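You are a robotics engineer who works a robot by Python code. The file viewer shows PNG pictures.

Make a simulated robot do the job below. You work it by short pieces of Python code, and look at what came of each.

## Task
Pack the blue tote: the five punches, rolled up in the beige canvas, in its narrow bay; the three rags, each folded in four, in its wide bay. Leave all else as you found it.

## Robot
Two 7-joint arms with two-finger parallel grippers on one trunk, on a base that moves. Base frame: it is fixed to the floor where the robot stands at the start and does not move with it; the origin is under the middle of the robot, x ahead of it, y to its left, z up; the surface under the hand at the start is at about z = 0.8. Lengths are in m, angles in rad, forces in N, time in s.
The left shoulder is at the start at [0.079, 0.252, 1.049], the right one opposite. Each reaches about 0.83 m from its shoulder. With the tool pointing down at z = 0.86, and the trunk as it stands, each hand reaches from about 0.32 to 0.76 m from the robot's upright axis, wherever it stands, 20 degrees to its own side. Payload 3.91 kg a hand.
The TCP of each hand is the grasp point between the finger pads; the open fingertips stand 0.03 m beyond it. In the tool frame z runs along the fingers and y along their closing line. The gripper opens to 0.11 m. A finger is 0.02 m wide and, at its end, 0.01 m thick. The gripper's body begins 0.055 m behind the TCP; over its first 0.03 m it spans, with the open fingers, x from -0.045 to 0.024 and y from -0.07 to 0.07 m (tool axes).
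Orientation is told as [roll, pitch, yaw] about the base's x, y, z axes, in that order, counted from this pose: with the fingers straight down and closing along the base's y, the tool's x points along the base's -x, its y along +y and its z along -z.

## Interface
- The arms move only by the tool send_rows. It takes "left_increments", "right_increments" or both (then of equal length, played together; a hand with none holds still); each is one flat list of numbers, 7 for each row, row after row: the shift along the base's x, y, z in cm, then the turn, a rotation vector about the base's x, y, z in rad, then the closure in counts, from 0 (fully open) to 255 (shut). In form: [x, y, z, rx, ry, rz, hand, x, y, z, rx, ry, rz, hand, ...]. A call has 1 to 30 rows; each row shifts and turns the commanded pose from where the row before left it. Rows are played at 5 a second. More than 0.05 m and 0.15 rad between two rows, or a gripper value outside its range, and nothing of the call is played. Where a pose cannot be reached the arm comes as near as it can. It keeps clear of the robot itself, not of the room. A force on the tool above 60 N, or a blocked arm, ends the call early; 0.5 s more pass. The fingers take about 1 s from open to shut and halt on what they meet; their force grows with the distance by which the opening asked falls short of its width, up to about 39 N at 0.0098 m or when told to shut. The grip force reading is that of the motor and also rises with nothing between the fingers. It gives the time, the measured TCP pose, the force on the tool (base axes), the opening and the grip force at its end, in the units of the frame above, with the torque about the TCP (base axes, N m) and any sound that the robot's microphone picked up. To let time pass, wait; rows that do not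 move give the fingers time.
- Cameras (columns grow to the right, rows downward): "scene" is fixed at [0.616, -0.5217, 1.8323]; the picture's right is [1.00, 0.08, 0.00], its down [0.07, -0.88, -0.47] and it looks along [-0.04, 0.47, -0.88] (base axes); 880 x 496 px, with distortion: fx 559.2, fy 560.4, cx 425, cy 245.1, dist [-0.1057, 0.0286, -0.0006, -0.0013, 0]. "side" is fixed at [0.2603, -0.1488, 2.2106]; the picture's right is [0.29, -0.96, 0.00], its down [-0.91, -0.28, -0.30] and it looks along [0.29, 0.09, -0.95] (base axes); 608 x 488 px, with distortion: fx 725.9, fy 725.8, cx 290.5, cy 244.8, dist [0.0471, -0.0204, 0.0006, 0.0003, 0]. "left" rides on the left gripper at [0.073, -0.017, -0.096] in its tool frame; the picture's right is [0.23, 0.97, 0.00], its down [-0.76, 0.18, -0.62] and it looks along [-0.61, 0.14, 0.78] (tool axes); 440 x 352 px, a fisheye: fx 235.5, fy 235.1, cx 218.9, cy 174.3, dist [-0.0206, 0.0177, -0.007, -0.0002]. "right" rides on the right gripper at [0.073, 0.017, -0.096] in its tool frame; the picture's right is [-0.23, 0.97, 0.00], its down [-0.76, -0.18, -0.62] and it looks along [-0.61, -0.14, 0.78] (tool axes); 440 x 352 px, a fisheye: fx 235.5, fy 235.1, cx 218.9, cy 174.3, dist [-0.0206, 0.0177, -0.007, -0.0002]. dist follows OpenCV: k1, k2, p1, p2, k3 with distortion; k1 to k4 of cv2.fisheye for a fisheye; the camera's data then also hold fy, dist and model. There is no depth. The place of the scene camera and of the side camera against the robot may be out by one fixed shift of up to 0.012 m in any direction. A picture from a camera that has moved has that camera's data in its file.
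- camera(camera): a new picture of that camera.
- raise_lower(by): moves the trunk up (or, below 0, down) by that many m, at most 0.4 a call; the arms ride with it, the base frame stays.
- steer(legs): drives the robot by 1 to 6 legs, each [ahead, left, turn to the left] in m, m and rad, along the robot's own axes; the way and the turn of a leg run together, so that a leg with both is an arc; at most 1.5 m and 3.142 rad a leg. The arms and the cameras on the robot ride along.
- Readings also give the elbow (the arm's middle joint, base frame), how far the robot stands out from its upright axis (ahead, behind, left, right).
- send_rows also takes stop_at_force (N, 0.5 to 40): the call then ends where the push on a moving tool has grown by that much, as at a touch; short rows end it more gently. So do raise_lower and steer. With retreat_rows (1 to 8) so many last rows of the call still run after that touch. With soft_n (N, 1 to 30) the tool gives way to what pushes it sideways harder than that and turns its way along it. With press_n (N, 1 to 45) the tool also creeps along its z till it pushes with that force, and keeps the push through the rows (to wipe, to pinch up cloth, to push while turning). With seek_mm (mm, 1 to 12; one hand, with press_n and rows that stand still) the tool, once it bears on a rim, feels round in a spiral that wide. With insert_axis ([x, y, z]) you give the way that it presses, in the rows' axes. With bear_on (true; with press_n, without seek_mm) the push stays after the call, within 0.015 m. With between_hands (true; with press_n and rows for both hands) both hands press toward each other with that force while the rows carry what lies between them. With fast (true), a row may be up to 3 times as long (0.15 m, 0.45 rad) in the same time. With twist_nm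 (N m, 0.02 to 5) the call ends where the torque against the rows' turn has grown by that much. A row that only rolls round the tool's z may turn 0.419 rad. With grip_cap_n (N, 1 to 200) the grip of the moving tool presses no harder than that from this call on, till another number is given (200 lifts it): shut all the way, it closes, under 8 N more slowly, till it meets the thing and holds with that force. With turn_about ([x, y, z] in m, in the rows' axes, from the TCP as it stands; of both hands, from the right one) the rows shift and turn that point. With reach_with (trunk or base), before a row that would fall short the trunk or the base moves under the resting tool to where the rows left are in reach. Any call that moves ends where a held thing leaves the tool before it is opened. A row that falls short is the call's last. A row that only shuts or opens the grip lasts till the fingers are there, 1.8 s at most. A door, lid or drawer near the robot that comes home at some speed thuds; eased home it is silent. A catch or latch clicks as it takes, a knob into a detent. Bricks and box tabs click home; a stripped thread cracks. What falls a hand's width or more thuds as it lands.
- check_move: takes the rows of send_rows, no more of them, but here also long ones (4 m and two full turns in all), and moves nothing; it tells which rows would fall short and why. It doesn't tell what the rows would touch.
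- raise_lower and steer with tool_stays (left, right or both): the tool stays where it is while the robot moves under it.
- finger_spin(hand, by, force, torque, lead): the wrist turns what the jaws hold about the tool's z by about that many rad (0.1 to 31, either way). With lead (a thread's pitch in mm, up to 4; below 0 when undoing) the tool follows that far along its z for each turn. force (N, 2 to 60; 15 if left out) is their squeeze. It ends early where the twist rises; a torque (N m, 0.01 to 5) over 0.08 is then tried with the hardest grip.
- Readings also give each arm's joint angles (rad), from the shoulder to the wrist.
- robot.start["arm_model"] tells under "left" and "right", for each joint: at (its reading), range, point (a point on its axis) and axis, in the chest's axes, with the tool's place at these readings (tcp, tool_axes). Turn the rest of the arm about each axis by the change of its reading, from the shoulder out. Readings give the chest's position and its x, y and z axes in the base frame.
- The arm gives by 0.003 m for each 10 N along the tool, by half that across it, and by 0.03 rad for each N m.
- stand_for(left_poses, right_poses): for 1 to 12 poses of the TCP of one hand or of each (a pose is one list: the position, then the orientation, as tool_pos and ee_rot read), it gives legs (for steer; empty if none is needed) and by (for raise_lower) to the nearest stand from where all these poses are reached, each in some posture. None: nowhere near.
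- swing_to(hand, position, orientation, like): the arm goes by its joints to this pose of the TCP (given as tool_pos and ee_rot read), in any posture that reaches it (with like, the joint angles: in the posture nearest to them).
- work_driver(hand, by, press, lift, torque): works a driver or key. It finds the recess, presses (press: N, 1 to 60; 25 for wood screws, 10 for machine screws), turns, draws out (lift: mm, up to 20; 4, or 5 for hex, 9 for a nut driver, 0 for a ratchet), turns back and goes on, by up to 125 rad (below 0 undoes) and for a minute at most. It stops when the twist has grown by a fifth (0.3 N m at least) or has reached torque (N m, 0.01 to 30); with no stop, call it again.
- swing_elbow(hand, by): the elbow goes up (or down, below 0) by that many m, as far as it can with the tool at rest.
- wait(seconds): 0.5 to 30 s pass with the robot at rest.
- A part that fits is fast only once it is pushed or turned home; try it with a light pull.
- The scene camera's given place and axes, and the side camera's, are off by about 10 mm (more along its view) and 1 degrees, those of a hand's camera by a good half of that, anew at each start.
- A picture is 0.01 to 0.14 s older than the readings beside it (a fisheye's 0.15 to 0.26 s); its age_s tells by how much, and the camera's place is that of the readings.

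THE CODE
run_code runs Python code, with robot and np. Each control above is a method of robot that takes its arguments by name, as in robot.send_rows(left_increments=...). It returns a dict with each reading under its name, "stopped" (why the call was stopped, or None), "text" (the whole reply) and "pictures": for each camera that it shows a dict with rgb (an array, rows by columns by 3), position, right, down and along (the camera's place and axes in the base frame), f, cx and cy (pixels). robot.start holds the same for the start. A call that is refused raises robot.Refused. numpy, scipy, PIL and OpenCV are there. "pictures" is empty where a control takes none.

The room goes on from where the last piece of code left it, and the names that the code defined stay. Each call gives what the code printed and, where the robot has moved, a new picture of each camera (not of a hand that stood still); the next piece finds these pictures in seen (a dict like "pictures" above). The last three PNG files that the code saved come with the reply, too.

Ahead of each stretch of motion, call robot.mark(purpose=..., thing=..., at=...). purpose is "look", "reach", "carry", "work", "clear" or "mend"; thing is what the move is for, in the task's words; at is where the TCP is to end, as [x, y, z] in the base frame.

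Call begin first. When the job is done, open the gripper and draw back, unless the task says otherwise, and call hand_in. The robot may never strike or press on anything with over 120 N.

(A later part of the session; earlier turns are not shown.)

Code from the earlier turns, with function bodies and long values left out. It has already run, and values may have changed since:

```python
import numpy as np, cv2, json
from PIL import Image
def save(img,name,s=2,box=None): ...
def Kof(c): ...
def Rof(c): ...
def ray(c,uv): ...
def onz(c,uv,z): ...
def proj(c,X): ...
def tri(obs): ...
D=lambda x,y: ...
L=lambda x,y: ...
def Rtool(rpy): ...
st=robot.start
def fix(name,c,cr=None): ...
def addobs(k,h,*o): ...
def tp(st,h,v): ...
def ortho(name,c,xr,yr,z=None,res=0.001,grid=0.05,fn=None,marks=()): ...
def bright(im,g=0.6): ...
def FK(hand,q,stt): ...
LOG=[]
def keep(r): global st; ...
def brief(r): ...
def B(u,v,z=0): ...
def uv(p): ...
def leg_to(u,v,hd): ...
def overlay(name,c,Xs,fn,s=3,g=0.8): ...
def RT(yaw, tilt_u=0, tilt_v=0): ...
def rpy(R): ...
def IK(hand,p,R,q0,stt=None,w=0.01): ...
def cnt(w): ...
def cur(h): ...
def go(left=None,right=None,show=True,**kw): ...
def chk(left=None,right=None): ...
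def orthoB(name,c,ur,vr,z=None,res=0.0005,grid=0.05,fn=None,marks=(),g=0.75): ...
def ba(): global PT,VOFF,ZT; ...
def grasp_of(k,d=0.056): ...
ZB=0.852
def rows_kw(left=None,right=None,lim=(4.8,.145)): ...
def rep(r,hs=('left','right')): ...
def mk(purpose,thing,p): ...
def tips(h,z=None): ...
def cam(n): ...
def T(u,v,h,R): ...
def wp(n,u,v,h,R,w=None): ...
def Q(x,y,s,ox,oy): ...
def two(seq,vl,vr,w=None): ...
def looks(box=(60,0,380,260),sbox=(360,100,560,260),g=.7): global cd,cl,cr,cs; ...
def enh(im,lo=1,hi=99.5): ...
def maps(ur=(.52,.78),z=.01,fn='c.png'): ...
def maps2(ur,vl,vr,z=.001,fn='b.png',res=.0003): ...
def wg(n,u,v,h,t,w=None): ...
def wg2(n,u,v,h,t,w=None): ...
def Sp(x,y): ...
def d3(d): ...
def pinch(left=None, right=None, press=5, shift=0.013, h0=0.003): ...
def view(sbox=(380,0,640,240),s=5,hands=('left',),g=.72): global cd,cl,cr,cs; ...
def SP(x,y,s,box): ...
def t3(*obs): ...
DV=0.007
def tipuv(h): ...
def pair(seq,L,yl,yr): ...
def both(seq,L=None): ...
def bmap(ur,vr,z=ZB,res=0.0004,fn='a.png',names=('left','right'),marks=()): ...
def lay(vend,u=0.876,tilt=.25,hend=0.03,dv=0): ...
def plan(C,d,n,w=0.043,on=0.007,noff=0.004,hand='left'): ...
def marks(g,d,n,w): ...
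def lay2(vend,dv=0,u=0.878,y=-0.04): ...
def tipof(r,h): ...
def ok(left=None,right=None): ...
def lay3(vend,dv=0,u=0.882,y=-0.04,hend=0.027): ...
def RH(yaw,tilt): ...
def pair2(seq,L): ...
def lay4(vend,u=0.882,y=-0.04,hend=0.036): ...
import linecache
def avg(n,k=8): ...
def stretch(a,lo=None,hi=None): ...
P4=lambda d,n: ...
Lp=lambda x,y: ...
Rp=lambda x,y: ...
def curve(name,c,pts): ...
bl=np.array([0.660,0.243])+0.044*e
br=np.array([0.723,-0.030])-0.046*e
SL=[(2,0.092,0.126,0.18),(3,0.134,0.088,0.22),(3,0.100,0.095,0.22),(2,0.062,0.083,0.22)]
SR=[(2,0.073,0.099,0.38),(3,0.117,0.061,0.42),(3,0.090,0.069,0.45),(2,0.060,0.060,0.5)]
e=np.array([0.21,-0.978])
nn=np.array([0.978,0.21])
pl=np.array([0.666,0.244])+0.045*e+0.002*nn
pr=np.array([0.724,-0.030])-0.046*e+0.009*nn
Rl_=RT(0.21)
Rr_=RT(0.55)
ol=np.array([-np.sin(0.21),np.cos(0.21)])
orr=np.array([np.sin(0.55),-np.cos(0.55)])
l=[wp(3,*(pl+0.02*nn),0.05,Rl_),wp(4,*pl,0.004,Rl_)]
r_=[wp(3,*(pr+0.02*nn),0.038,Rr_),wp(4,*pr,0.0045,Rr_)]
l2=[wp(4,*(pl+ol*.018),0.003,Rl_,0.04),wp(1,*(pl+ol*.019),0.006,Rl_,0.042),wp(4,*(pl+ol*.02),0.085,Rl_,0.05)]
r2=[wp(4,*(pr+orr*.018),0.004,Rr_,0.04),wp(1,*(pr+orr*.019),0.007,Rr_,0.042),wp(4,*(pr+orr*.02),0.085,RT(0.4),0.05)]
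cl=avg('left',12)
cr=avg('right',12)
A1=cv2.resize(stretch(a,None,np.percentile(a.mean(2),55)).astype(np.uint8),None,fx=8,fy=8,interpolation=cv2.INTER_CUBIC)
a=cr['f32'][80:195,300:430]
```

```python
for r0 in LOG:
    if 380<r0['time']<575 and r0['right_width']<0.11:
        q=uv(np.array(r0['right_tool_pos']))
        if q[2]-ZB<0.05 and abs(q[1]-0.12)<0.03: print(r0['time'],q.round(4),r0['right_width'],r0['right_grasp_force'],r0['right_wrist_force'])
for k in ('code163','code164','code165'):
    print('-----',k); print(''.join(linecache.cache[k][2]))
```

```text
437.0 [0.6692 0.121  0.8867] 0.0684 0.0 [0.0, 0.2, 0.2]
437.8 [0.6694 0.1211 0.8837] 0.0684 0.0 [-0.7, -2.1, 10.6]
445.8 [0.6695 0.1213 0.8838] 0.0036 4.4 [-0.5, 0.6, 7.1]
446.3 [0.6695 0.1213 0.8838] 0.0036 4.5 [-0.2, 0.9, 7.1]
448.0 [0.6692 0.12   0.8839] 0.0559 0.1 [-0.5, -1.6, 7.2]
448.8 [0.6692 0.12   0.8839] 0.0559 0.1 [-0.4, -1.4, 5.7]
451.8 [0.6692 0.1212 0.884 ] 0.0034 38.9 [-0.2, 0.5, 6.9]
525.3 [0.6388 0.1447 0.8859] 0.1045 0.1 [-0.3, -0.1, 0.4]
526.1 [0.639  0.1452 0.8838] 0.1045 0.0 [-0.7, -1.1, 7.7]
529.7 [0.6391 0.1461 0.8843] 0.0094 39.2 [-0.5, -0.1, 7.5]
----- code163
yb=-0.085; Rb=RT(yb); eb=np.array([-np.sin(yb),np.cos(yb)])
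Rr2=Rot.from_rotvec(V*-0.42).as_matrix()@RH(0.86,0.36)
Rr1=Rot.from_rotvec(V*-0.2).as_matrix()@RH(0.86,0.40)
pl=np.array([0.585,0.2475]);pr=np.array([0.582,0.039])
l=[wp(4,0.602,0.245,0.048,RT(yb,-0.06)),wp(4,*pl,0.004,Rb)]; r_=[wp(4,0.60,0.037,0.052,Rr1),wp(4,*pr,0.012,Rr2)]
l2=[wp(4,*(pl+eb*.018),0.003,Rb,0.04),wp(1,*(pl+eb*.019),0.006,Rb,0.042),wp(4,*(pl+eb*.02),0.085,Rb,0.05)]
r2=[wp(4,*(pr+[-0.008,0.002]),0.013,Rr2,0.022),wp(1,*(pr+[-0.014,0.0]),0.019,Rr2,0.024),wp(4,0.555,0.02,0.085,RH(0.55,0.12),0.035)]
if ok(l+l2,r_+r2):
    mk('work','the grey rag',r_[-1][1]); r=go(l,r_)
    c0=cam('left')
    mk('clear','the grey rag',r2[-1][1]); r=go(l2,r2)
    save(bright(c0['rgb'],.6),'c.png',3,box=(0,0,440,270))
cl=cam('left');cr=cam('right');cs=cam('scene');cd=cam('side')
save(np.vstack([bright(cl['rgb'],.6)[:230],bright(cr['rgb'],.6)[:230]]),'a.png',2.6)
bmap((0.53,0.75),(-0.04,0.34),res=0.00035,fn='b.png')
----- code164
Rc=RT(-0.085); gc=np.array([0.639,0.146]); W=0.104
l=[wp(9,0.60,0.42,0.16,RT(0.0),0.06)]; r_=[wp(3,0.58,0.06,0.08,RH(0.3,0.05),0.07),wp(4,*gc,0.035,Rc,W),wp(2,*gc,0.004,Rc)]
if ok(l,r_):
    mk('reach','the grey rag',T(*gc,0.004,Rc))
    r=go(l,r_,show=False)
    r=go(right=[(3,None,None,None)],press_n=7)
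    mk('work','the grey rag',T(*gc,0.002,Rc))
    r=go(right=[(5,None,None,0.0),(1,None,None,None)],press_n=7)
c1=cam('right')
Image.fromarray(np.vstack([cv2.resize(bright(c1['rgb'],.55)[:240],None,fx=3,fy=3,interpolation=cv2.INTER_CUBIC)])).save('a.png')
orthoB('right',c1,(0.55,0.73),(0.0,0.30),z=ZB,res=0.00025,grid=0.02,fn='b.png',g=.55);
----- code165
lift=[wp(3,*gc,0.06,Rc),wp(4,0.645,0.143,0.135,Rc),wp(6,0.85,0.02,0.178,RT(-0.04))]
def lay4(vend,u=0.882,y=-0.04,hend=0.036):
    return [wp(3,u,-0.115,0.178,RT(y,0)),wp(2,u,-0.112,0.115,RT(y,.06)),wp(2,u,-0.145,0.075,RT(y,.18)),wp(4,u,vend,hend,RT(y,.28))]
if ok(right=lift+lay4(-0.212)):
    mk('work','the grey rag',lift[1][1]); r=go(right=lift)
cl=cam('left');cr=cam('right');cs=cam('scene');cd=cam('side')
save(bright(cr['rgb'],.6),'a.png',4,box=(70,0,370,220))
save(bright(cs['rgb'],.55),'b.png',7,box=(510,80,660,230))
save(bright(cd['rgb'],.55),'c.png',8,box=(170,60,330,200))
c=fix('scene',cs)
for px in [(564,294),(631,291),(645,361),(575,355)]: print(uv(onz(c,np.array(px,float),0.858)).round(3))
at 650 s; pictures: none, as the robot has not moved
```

```python
Rc=RT(0.215); gc=np.array([0.7766,0.110]); W=0.068
l=[wp(9,0.76,0.45,0.12,RT(0.3),0.05)]; r_=[wp(2,0.742,0.012,0.083,RT(0.35),0.058),wp(5,*gc,0.035,Rc,W),wp(2,*gc,0.004,Rc)]
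if ok(l,r_):
    mk('reach','the grey rag',T(*gc,0.004,Rc))
    r=go(l,r_,show=False)
    r=go(right=[(3,None,None,None)],press_n=7.5)
    c0=cam('right')
    mk('work','the grey rag',T(*gc,0.002,Rc))
    r=go(right=[(4,None,None,0.0),(2,None,None,None)],press_n=7.5)
cr=avg('right',3); cl=avg('left',3)
Image.fromarray(np.vstack([cv2.resize(bright(c['rgb'],.5)[40:240],None,fx=3,fy=3,interpolation=cv2.INTER_CUBIC) for c in (c0,cr)])).save('a.png')
bmap((0.64,0.88),(-0.06,0.32),res=0.0004,fn='b.png',names=('left','right'))
```

```text
t 652.8 stopped: None
  right uvz [0.7763 0.1102 0.8846] rpy [0.0, 0.002, 0.316] w 0.0663 gf 0.0 F [-1.2, -1.2, 8.9] T [-0.05, -0.01, 0.01] q [1.531, -0.028, -1.688, 0.998, -1.735, 1.34, -2.295]
t 660.6 stopped: None
  right uvz [0.7764 0.1104 0.8847] rpy [0.005, 0.003, 0.312] w 0.0034 gf 17.0 F [-1.1, 0.4, 7.9] T [0.01, -0.03, 0.02] q [1.531, -0.026, -1.684, 1.0, -1.733, 1.339, -2.293]
at 661 s; pictures: scene, right, left, side, a.png, b.png
```

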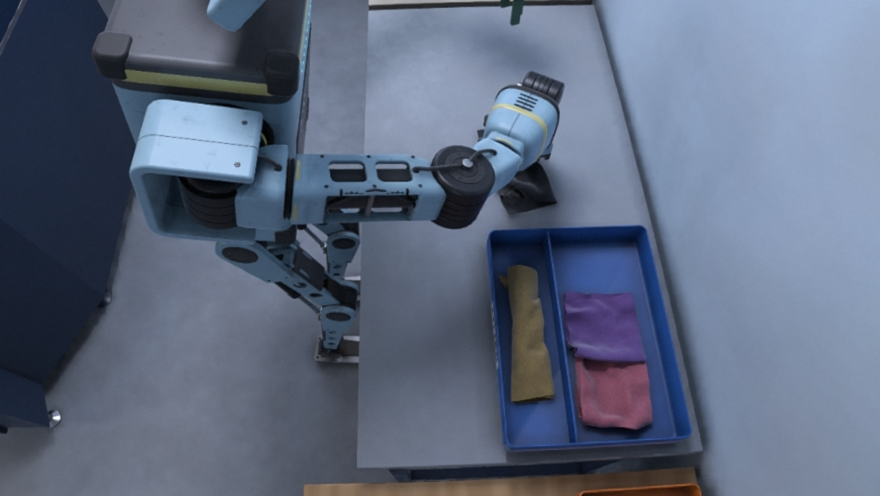

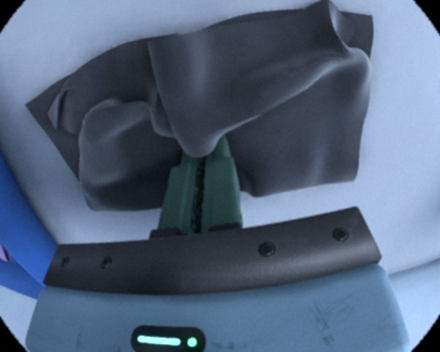

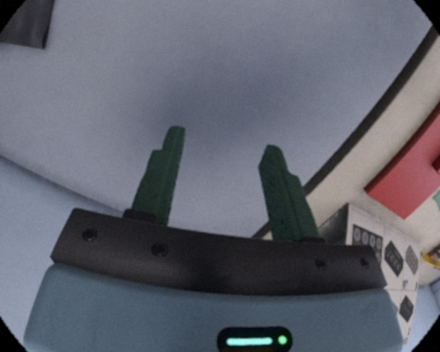

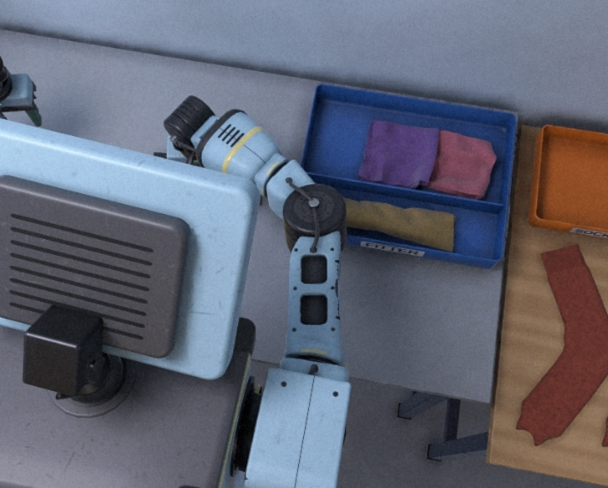

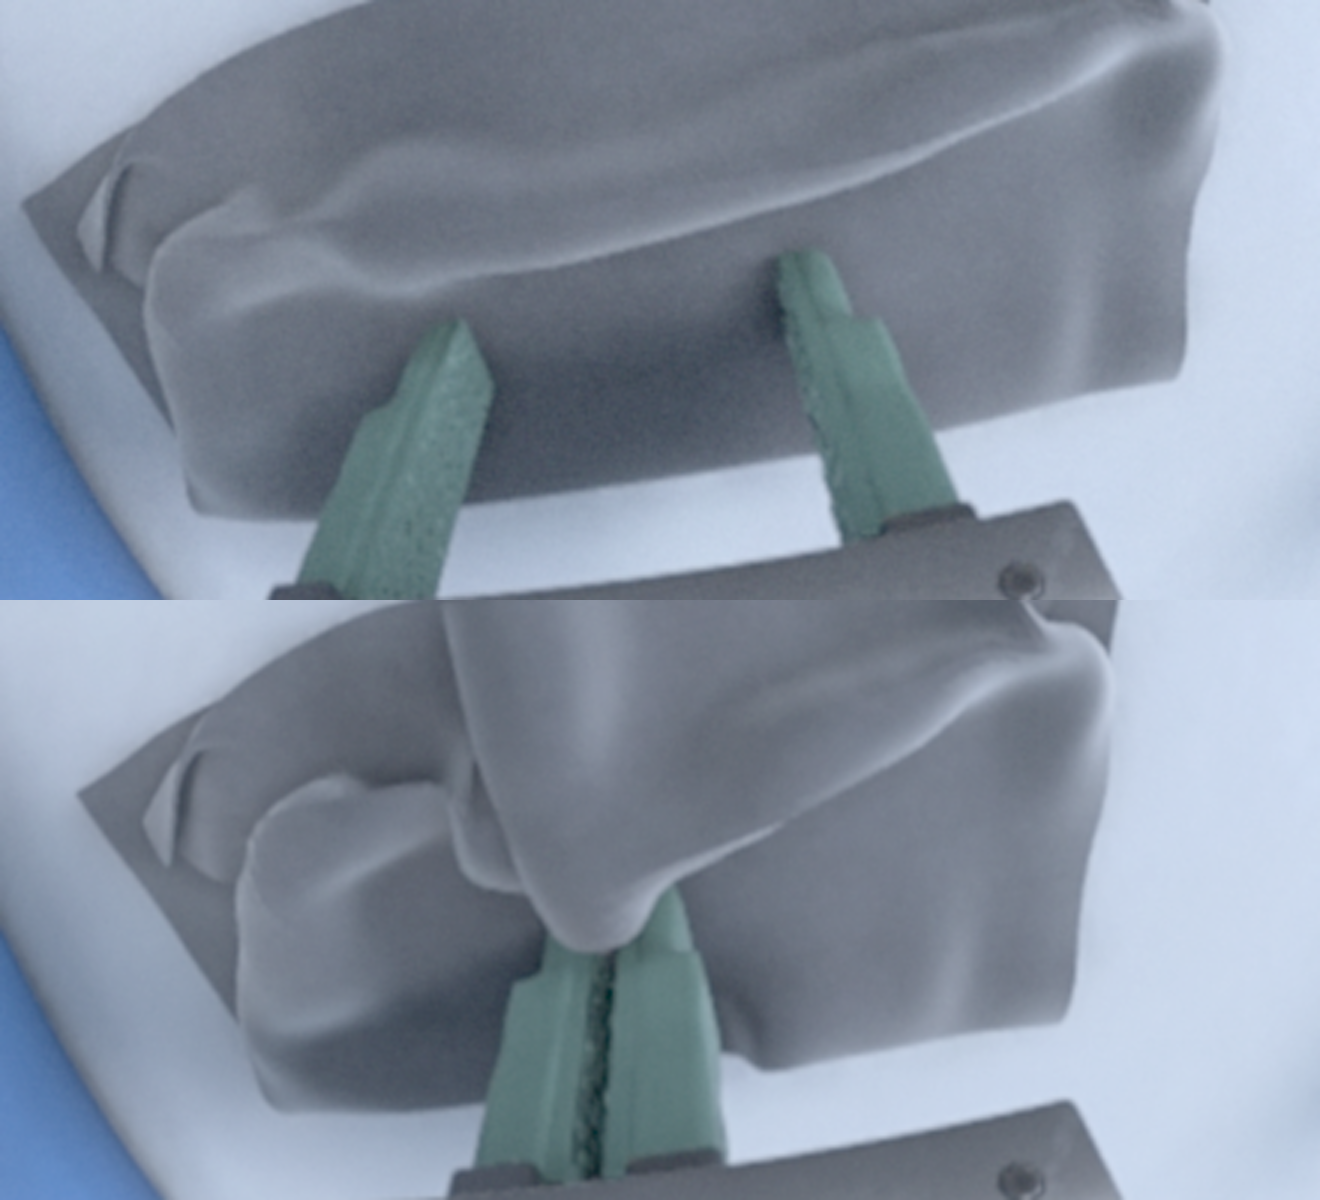

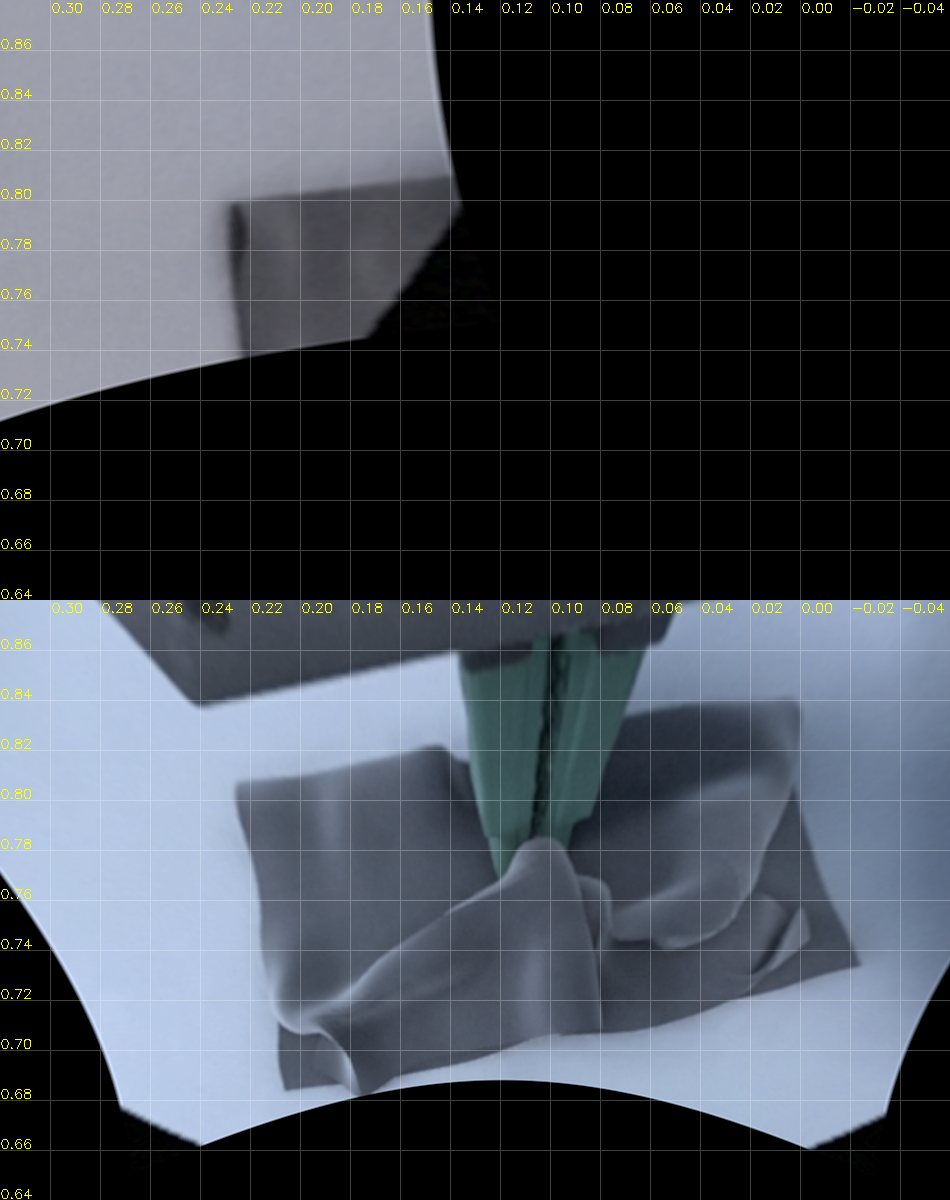

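```python
for r0 in LOG:
    if 200<r0['time']<500:
        q=uv(np.array(r0['right_tool_pos']))
        if r0['right_width']>0.0028 and r0['right_width']<0.02: print(r0['time'],q.round(3),r0['right_width'],r0['right_grasp_force'],r0['right_wrist_force'])
print(st['text'][-700:])
save(bright(cr['rgb'],.5),'a.png',8,box=(110,10,290,220))
cs=avg('scene',4); save(bright(cs['rgb'],.5),'b.png',10,box=(470,110,580,230))
```

```text
250.6 [0.697 0.337 0.884] 0.0029 10.0 [-0.6, 0.6, 8.3]
254.2 [0.679 0.102 1.199] 0.0029 9.3 [-0.2, 0.1, 0.1]
260.7 [0.53  0.098 0.977] 0.0029 9.7 [0.0, 0.1, 0.5]
263.0 [0.661 0.134 0.91 ] 0.0029 10.2 [0.0, 0.2, 0.3]
264.7 [0.671 0.134 0.887] 0.0029 9.2 [0.0, -0.2, 0.5]
285.3 [0.601 0.212 0.883] 0.0091 38.5 [-0.1, 0.5, 7.4]
287.7 [0.62  0.15  1.055] 0.0034 17.6 [0.1, 0.0, -0.2]
293.9 [ 0.68  -0.3    1.102] 0.0034 17.5 [-0.1, 0.1, 0.0]
301.1 [0.59  0.179 0.898] 0.0031 16.9 [-0.3, -1.0, 0.2]
303.6 [0.799 0.11  1.093] 0.0031 17.1 [-0.2, -0.2, 0.5]
306.9 [ 0.802 -0.175  1.092] 0.0031 17.3 [-0.2, -0.3, -0.3]
310.2 [ 0.876 -0.42   0.916] 0.0031 16.9 [-0.5, 0.1, 0.2]
311.2 [ 0.878 -0.434  0.905] 0.0031 17.3 [-0.1, 0.3, 0.5]
354.2 [0.662 0.127 0.884] 0.0083 37.1 [0.1, -0.6, 7.5]
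445.8 [0.669 0.121 0.884] 0.0036 4.4 [-0.5, 0.6, 7.1]
446.3 [0.669 0.121 0.884] 0.0036 4.5 [-0.2, 0.9, 7.1]
451.8 [0.669 0.121 0.884] 0.0034 38.9 [-0.2, 0.5, 6.9]
454.9 [0.85  0.074 1.06 ] 0.0031 38.9 [-0.4, 0.5, 0.0]
457.1 [ 0.854 -0.002  1.059] 0.0031 39.1 [-0.3, 0.0, -0.2]
460.6 [ 0.883 -0.309  0.908] 0.0031 38.7 [-0.3, -0.1, 0.4]
ft_elbow: [0.4381, 0.6289, 1.285]
right_tool_pos: [0.7615, 0.1874, 0.8847]
right_ee_rot: [0.005, 0.003, 0.312]
right_wrist_force: [-1.1, 0.4, 7.9]
right_mean force: [-0.56, -0.15, 7.49]
right_ft_torque: [0.01, -0.03, 0.02]
right_width: 0.0034
right_grasp_force: 17.0
right_joint angles: [1.531, -0.026, -1.684, 1.0, -1.733, 1.339, -2.293]
right_elbow: [0.6171, -0.075, 1.1492]
right joints allow a turn about the tool's z of: [5.411, -0.698]
trunk travel left (down, up): [-0.492, 0.023]
robot x, y, heading: [0.2559, 0.1015, 0.102]
stands out: [0.56, 0.28, 0.58, 0.31]
chest position: [0.2577, 0.1028, 1.2428]
chest axes: [[0.9705, 0.0989, -0.2201], [-0.1014, 0.9948, 0.0], [0.2189, 0.0223, 0.9755]]
at 661 s; pictures: a.png, b.png
```

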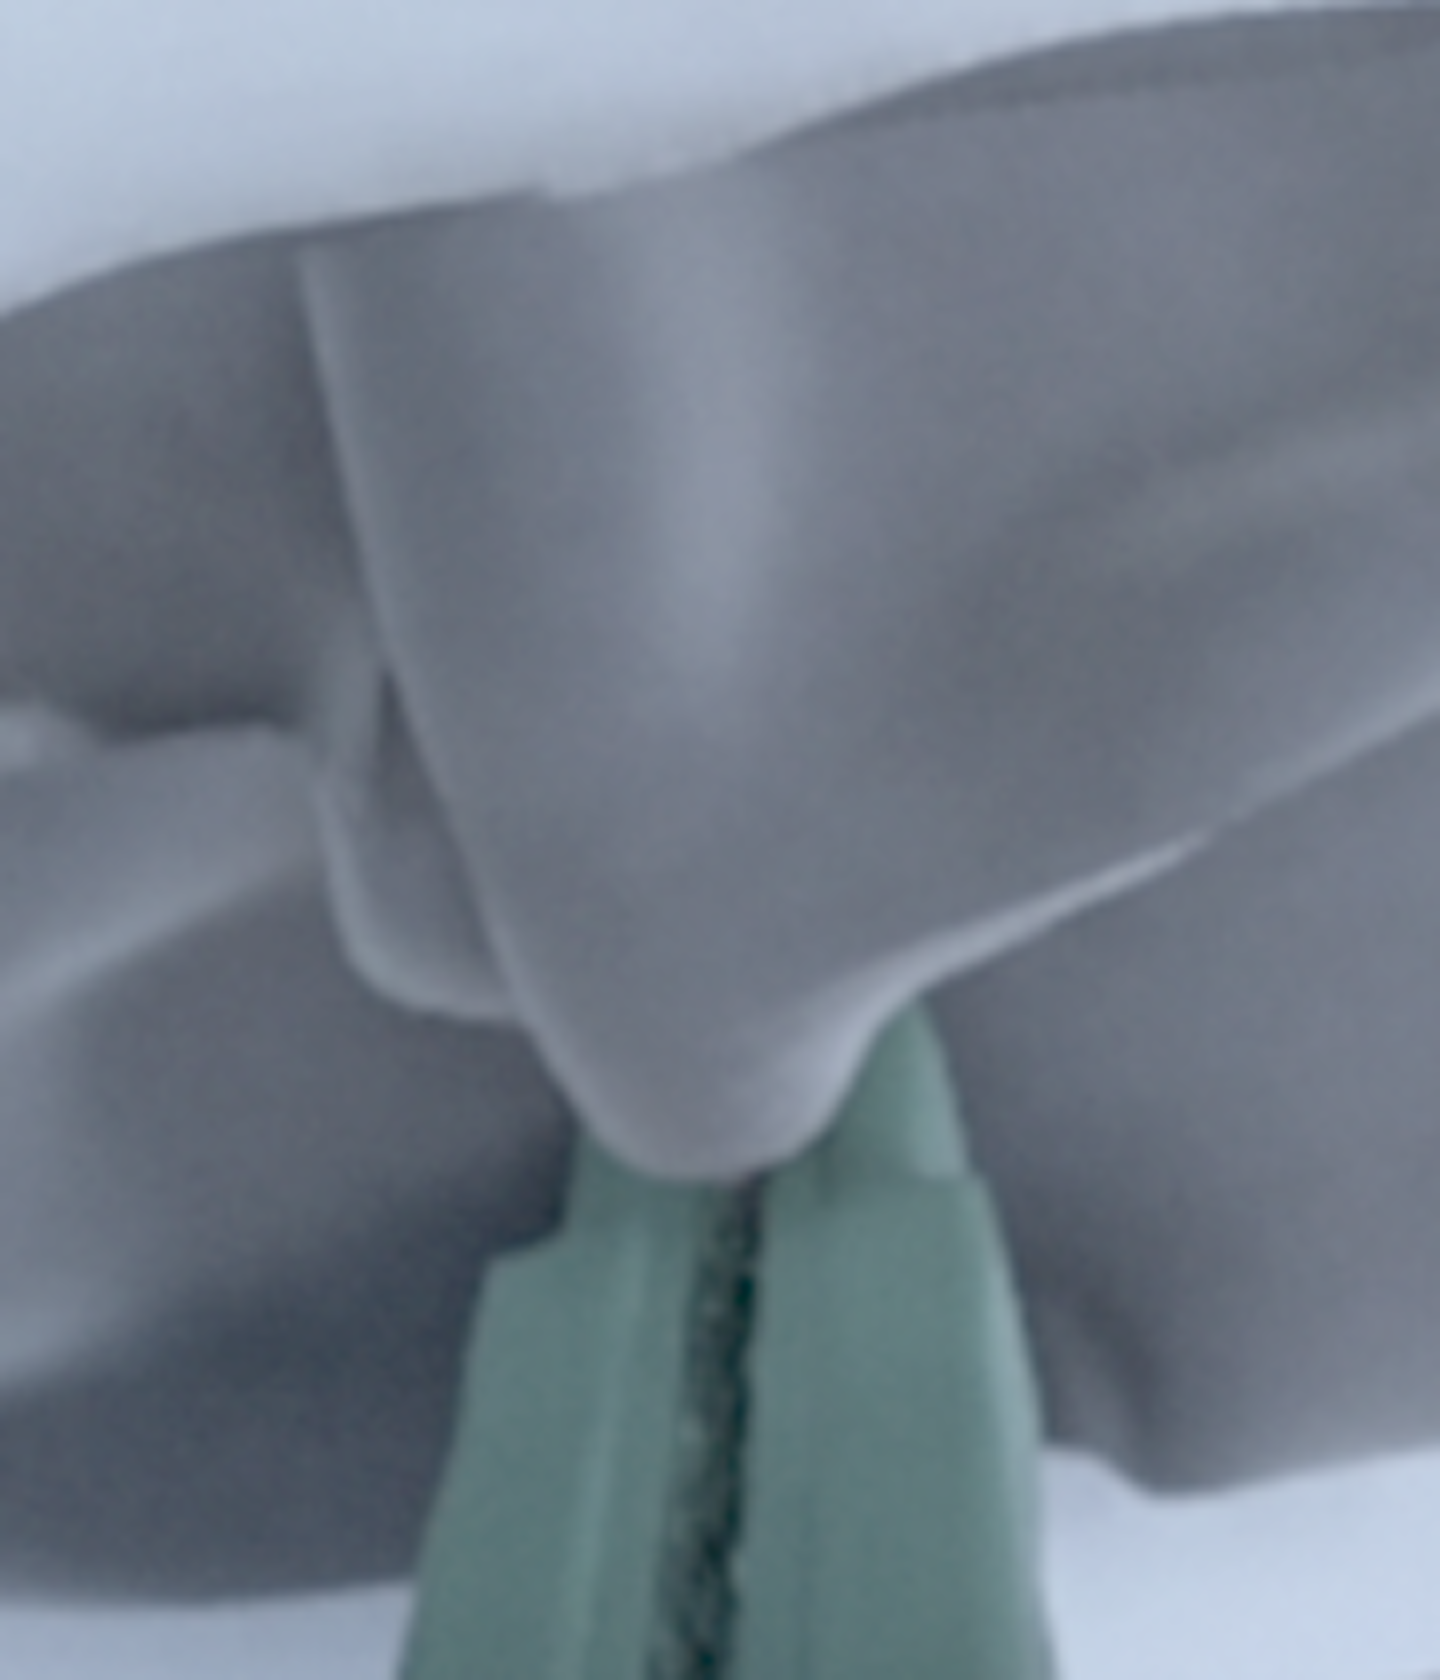

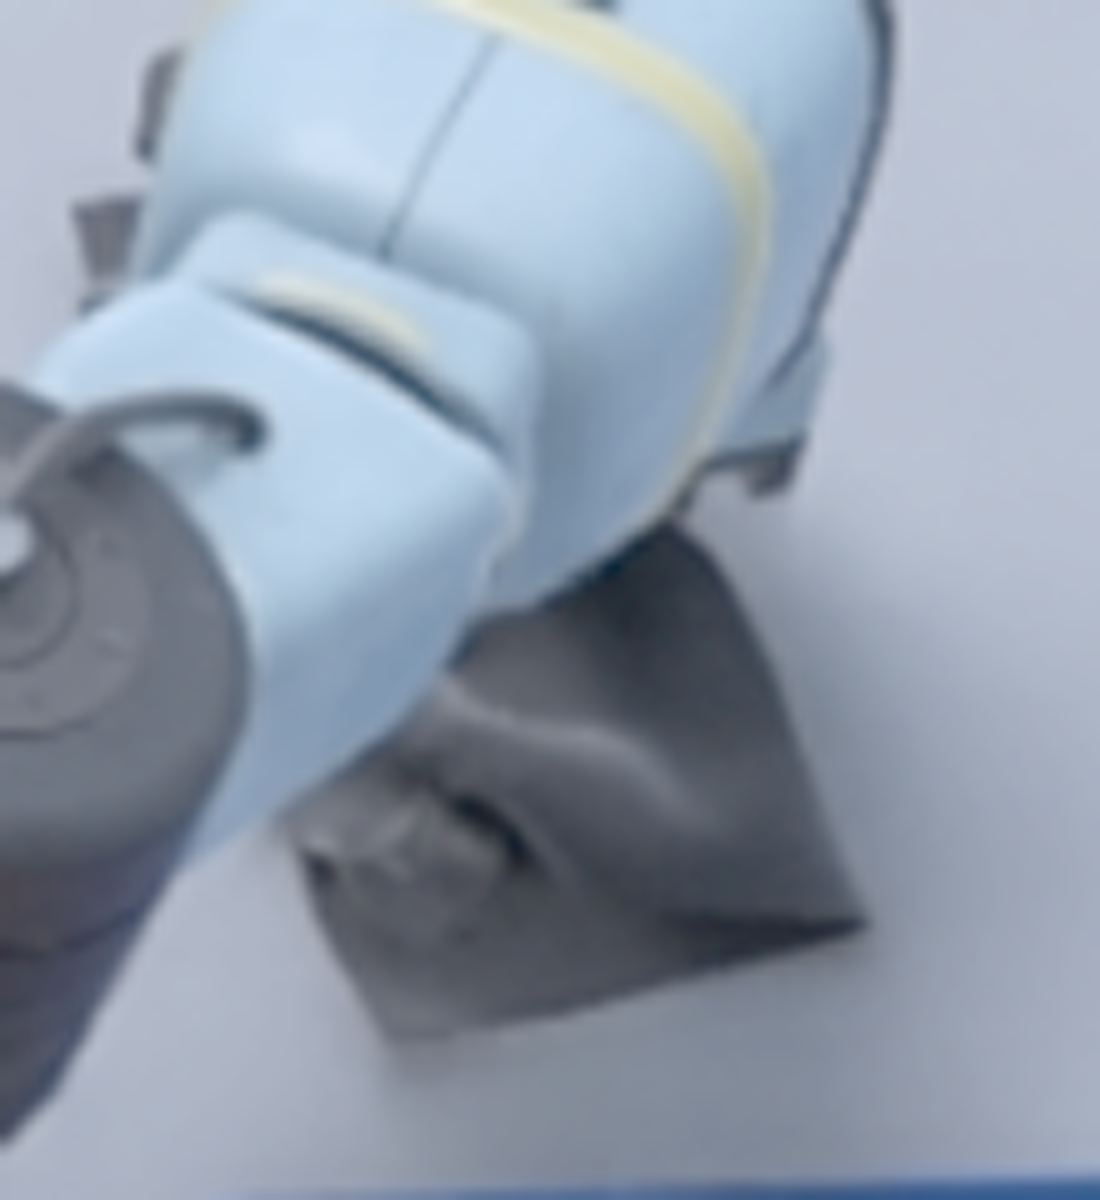

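```python
lift=[wp(4,*gc,0.075,RT(0.2))]
if ok(right=lift):
    mk('work','the grey rag',lift[-1][1]); r=go(right=lift)
cl=cam('left');cr=cam('right');cs=cam('scene');cd=cam('side')
save(bright(cr['rgb'],.5),'a.png',4.5,box=(40,0,380,230))
save(bright(cs['rgb'],.5),'b.png',9,box=(460,100,580,230))
```

```text
t 662.0 stopped: None
  right uvz [0.777  0.1095 0.9544] rpy [-0.005, 0.005, 0.304] w 0.0034 gf 17.0 F [-0.2, -0.1, -0.6] T [0.01, -0.01, 0.01] q [1.642, 0.012, -1.635, 1.112, -1.677, 1.45, -2.232]
at 662 s; pictures: scene, right, side, a.png, b.png
```

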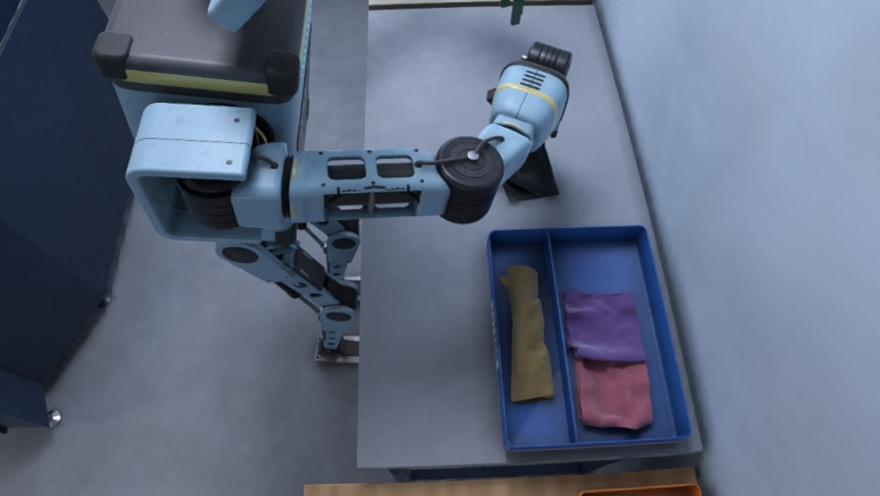

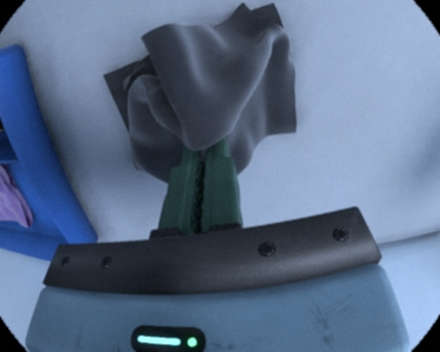

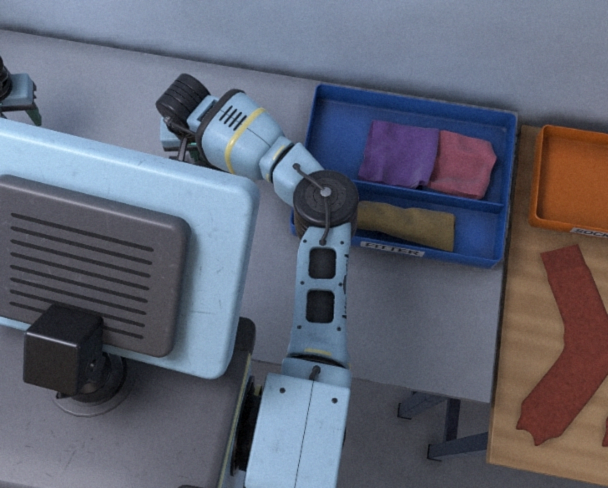

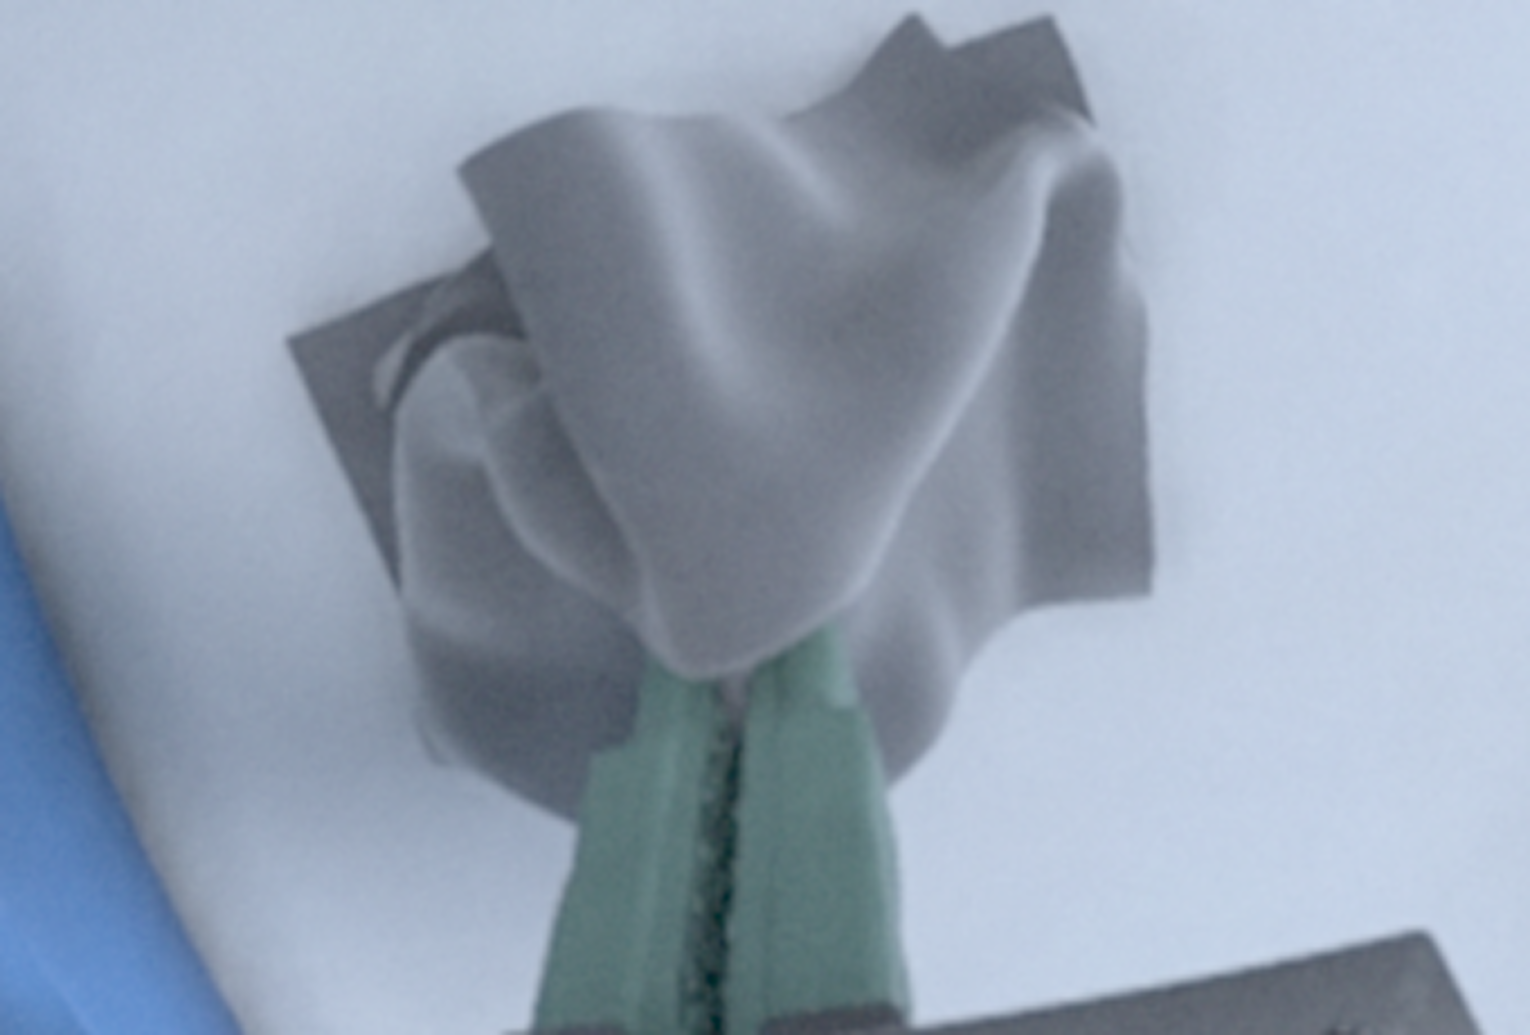

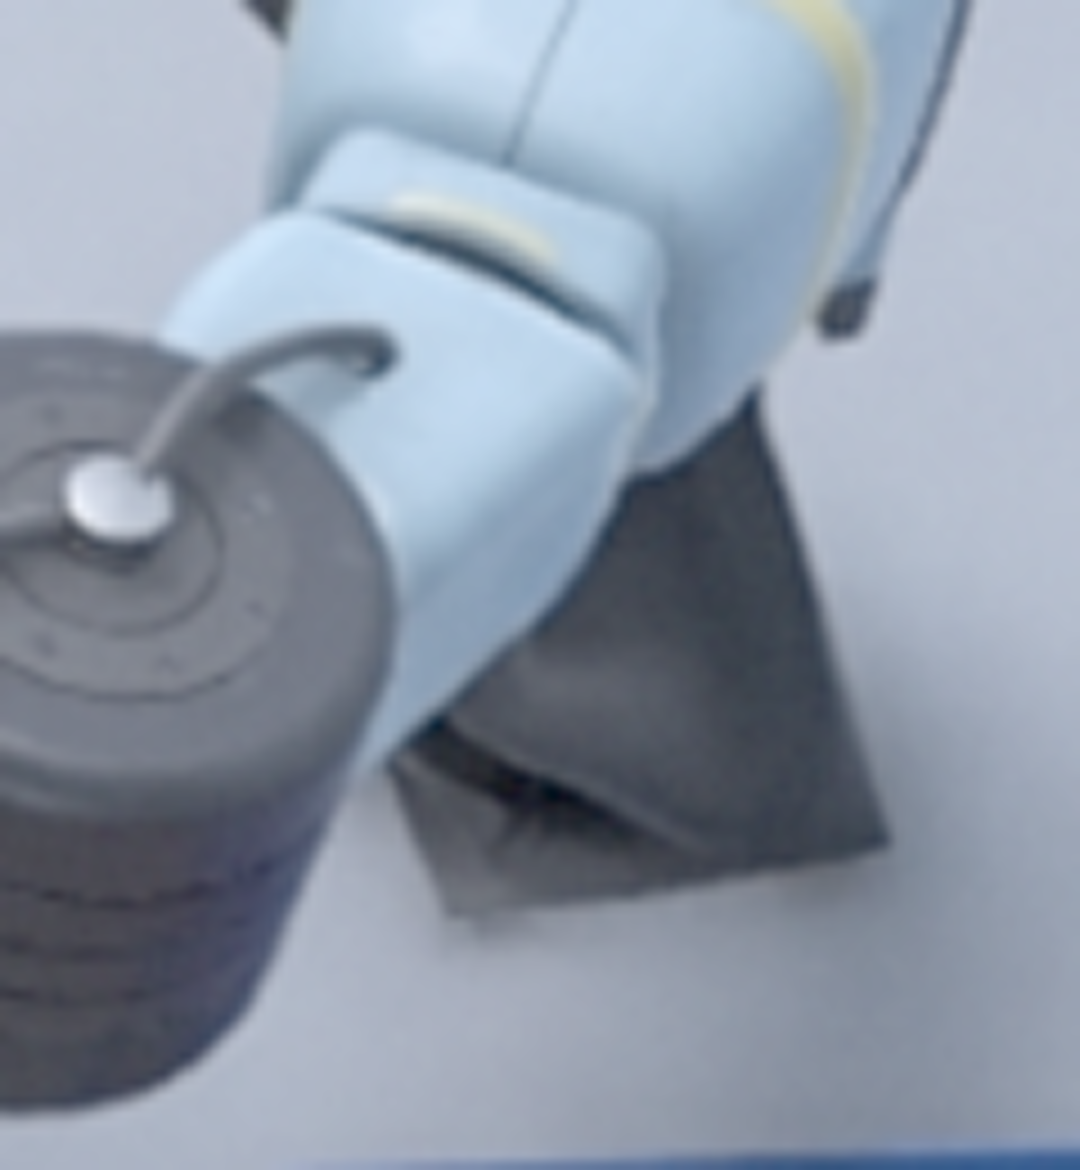

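```python
lift=[wp(3,0.782,0.107,0.137,RT(0.15)),wp(5,0.85,0.03,0.178,RT(-0.04))]
if ok(right=lift):
    mk('work','the grey rag',lift[-1][1]); r=go(right=lift)
cl=cam('left');cr=cam('right');cs=cam('scene');cd=cam('side')
save(bright(cr['rgb'],.5),'a.png',5,box=(70,0,340,200))
save(bright(cs['rgb'],.5),'b.png',8,box=(510,80,660,230))
save(bright(cd['rgb'],.55),'c.png',8,box=(170,60,330,200))
```

```text
t 664.2 stopped: None
  right uvz [0.8493 0.0298 1.0594] rpy [0.002, -0.005, 0.059] w 0.0034 gf 16.5 F [-0.2, 0.0, 0.0] T [0.0, 0.01, 0.05] q [1.799, 0.103, -1.543, 0.942, -1.585, 1.592, -2.26]
at 665 s; pictures: scene, right, side, a.png, b.png, c.png
```

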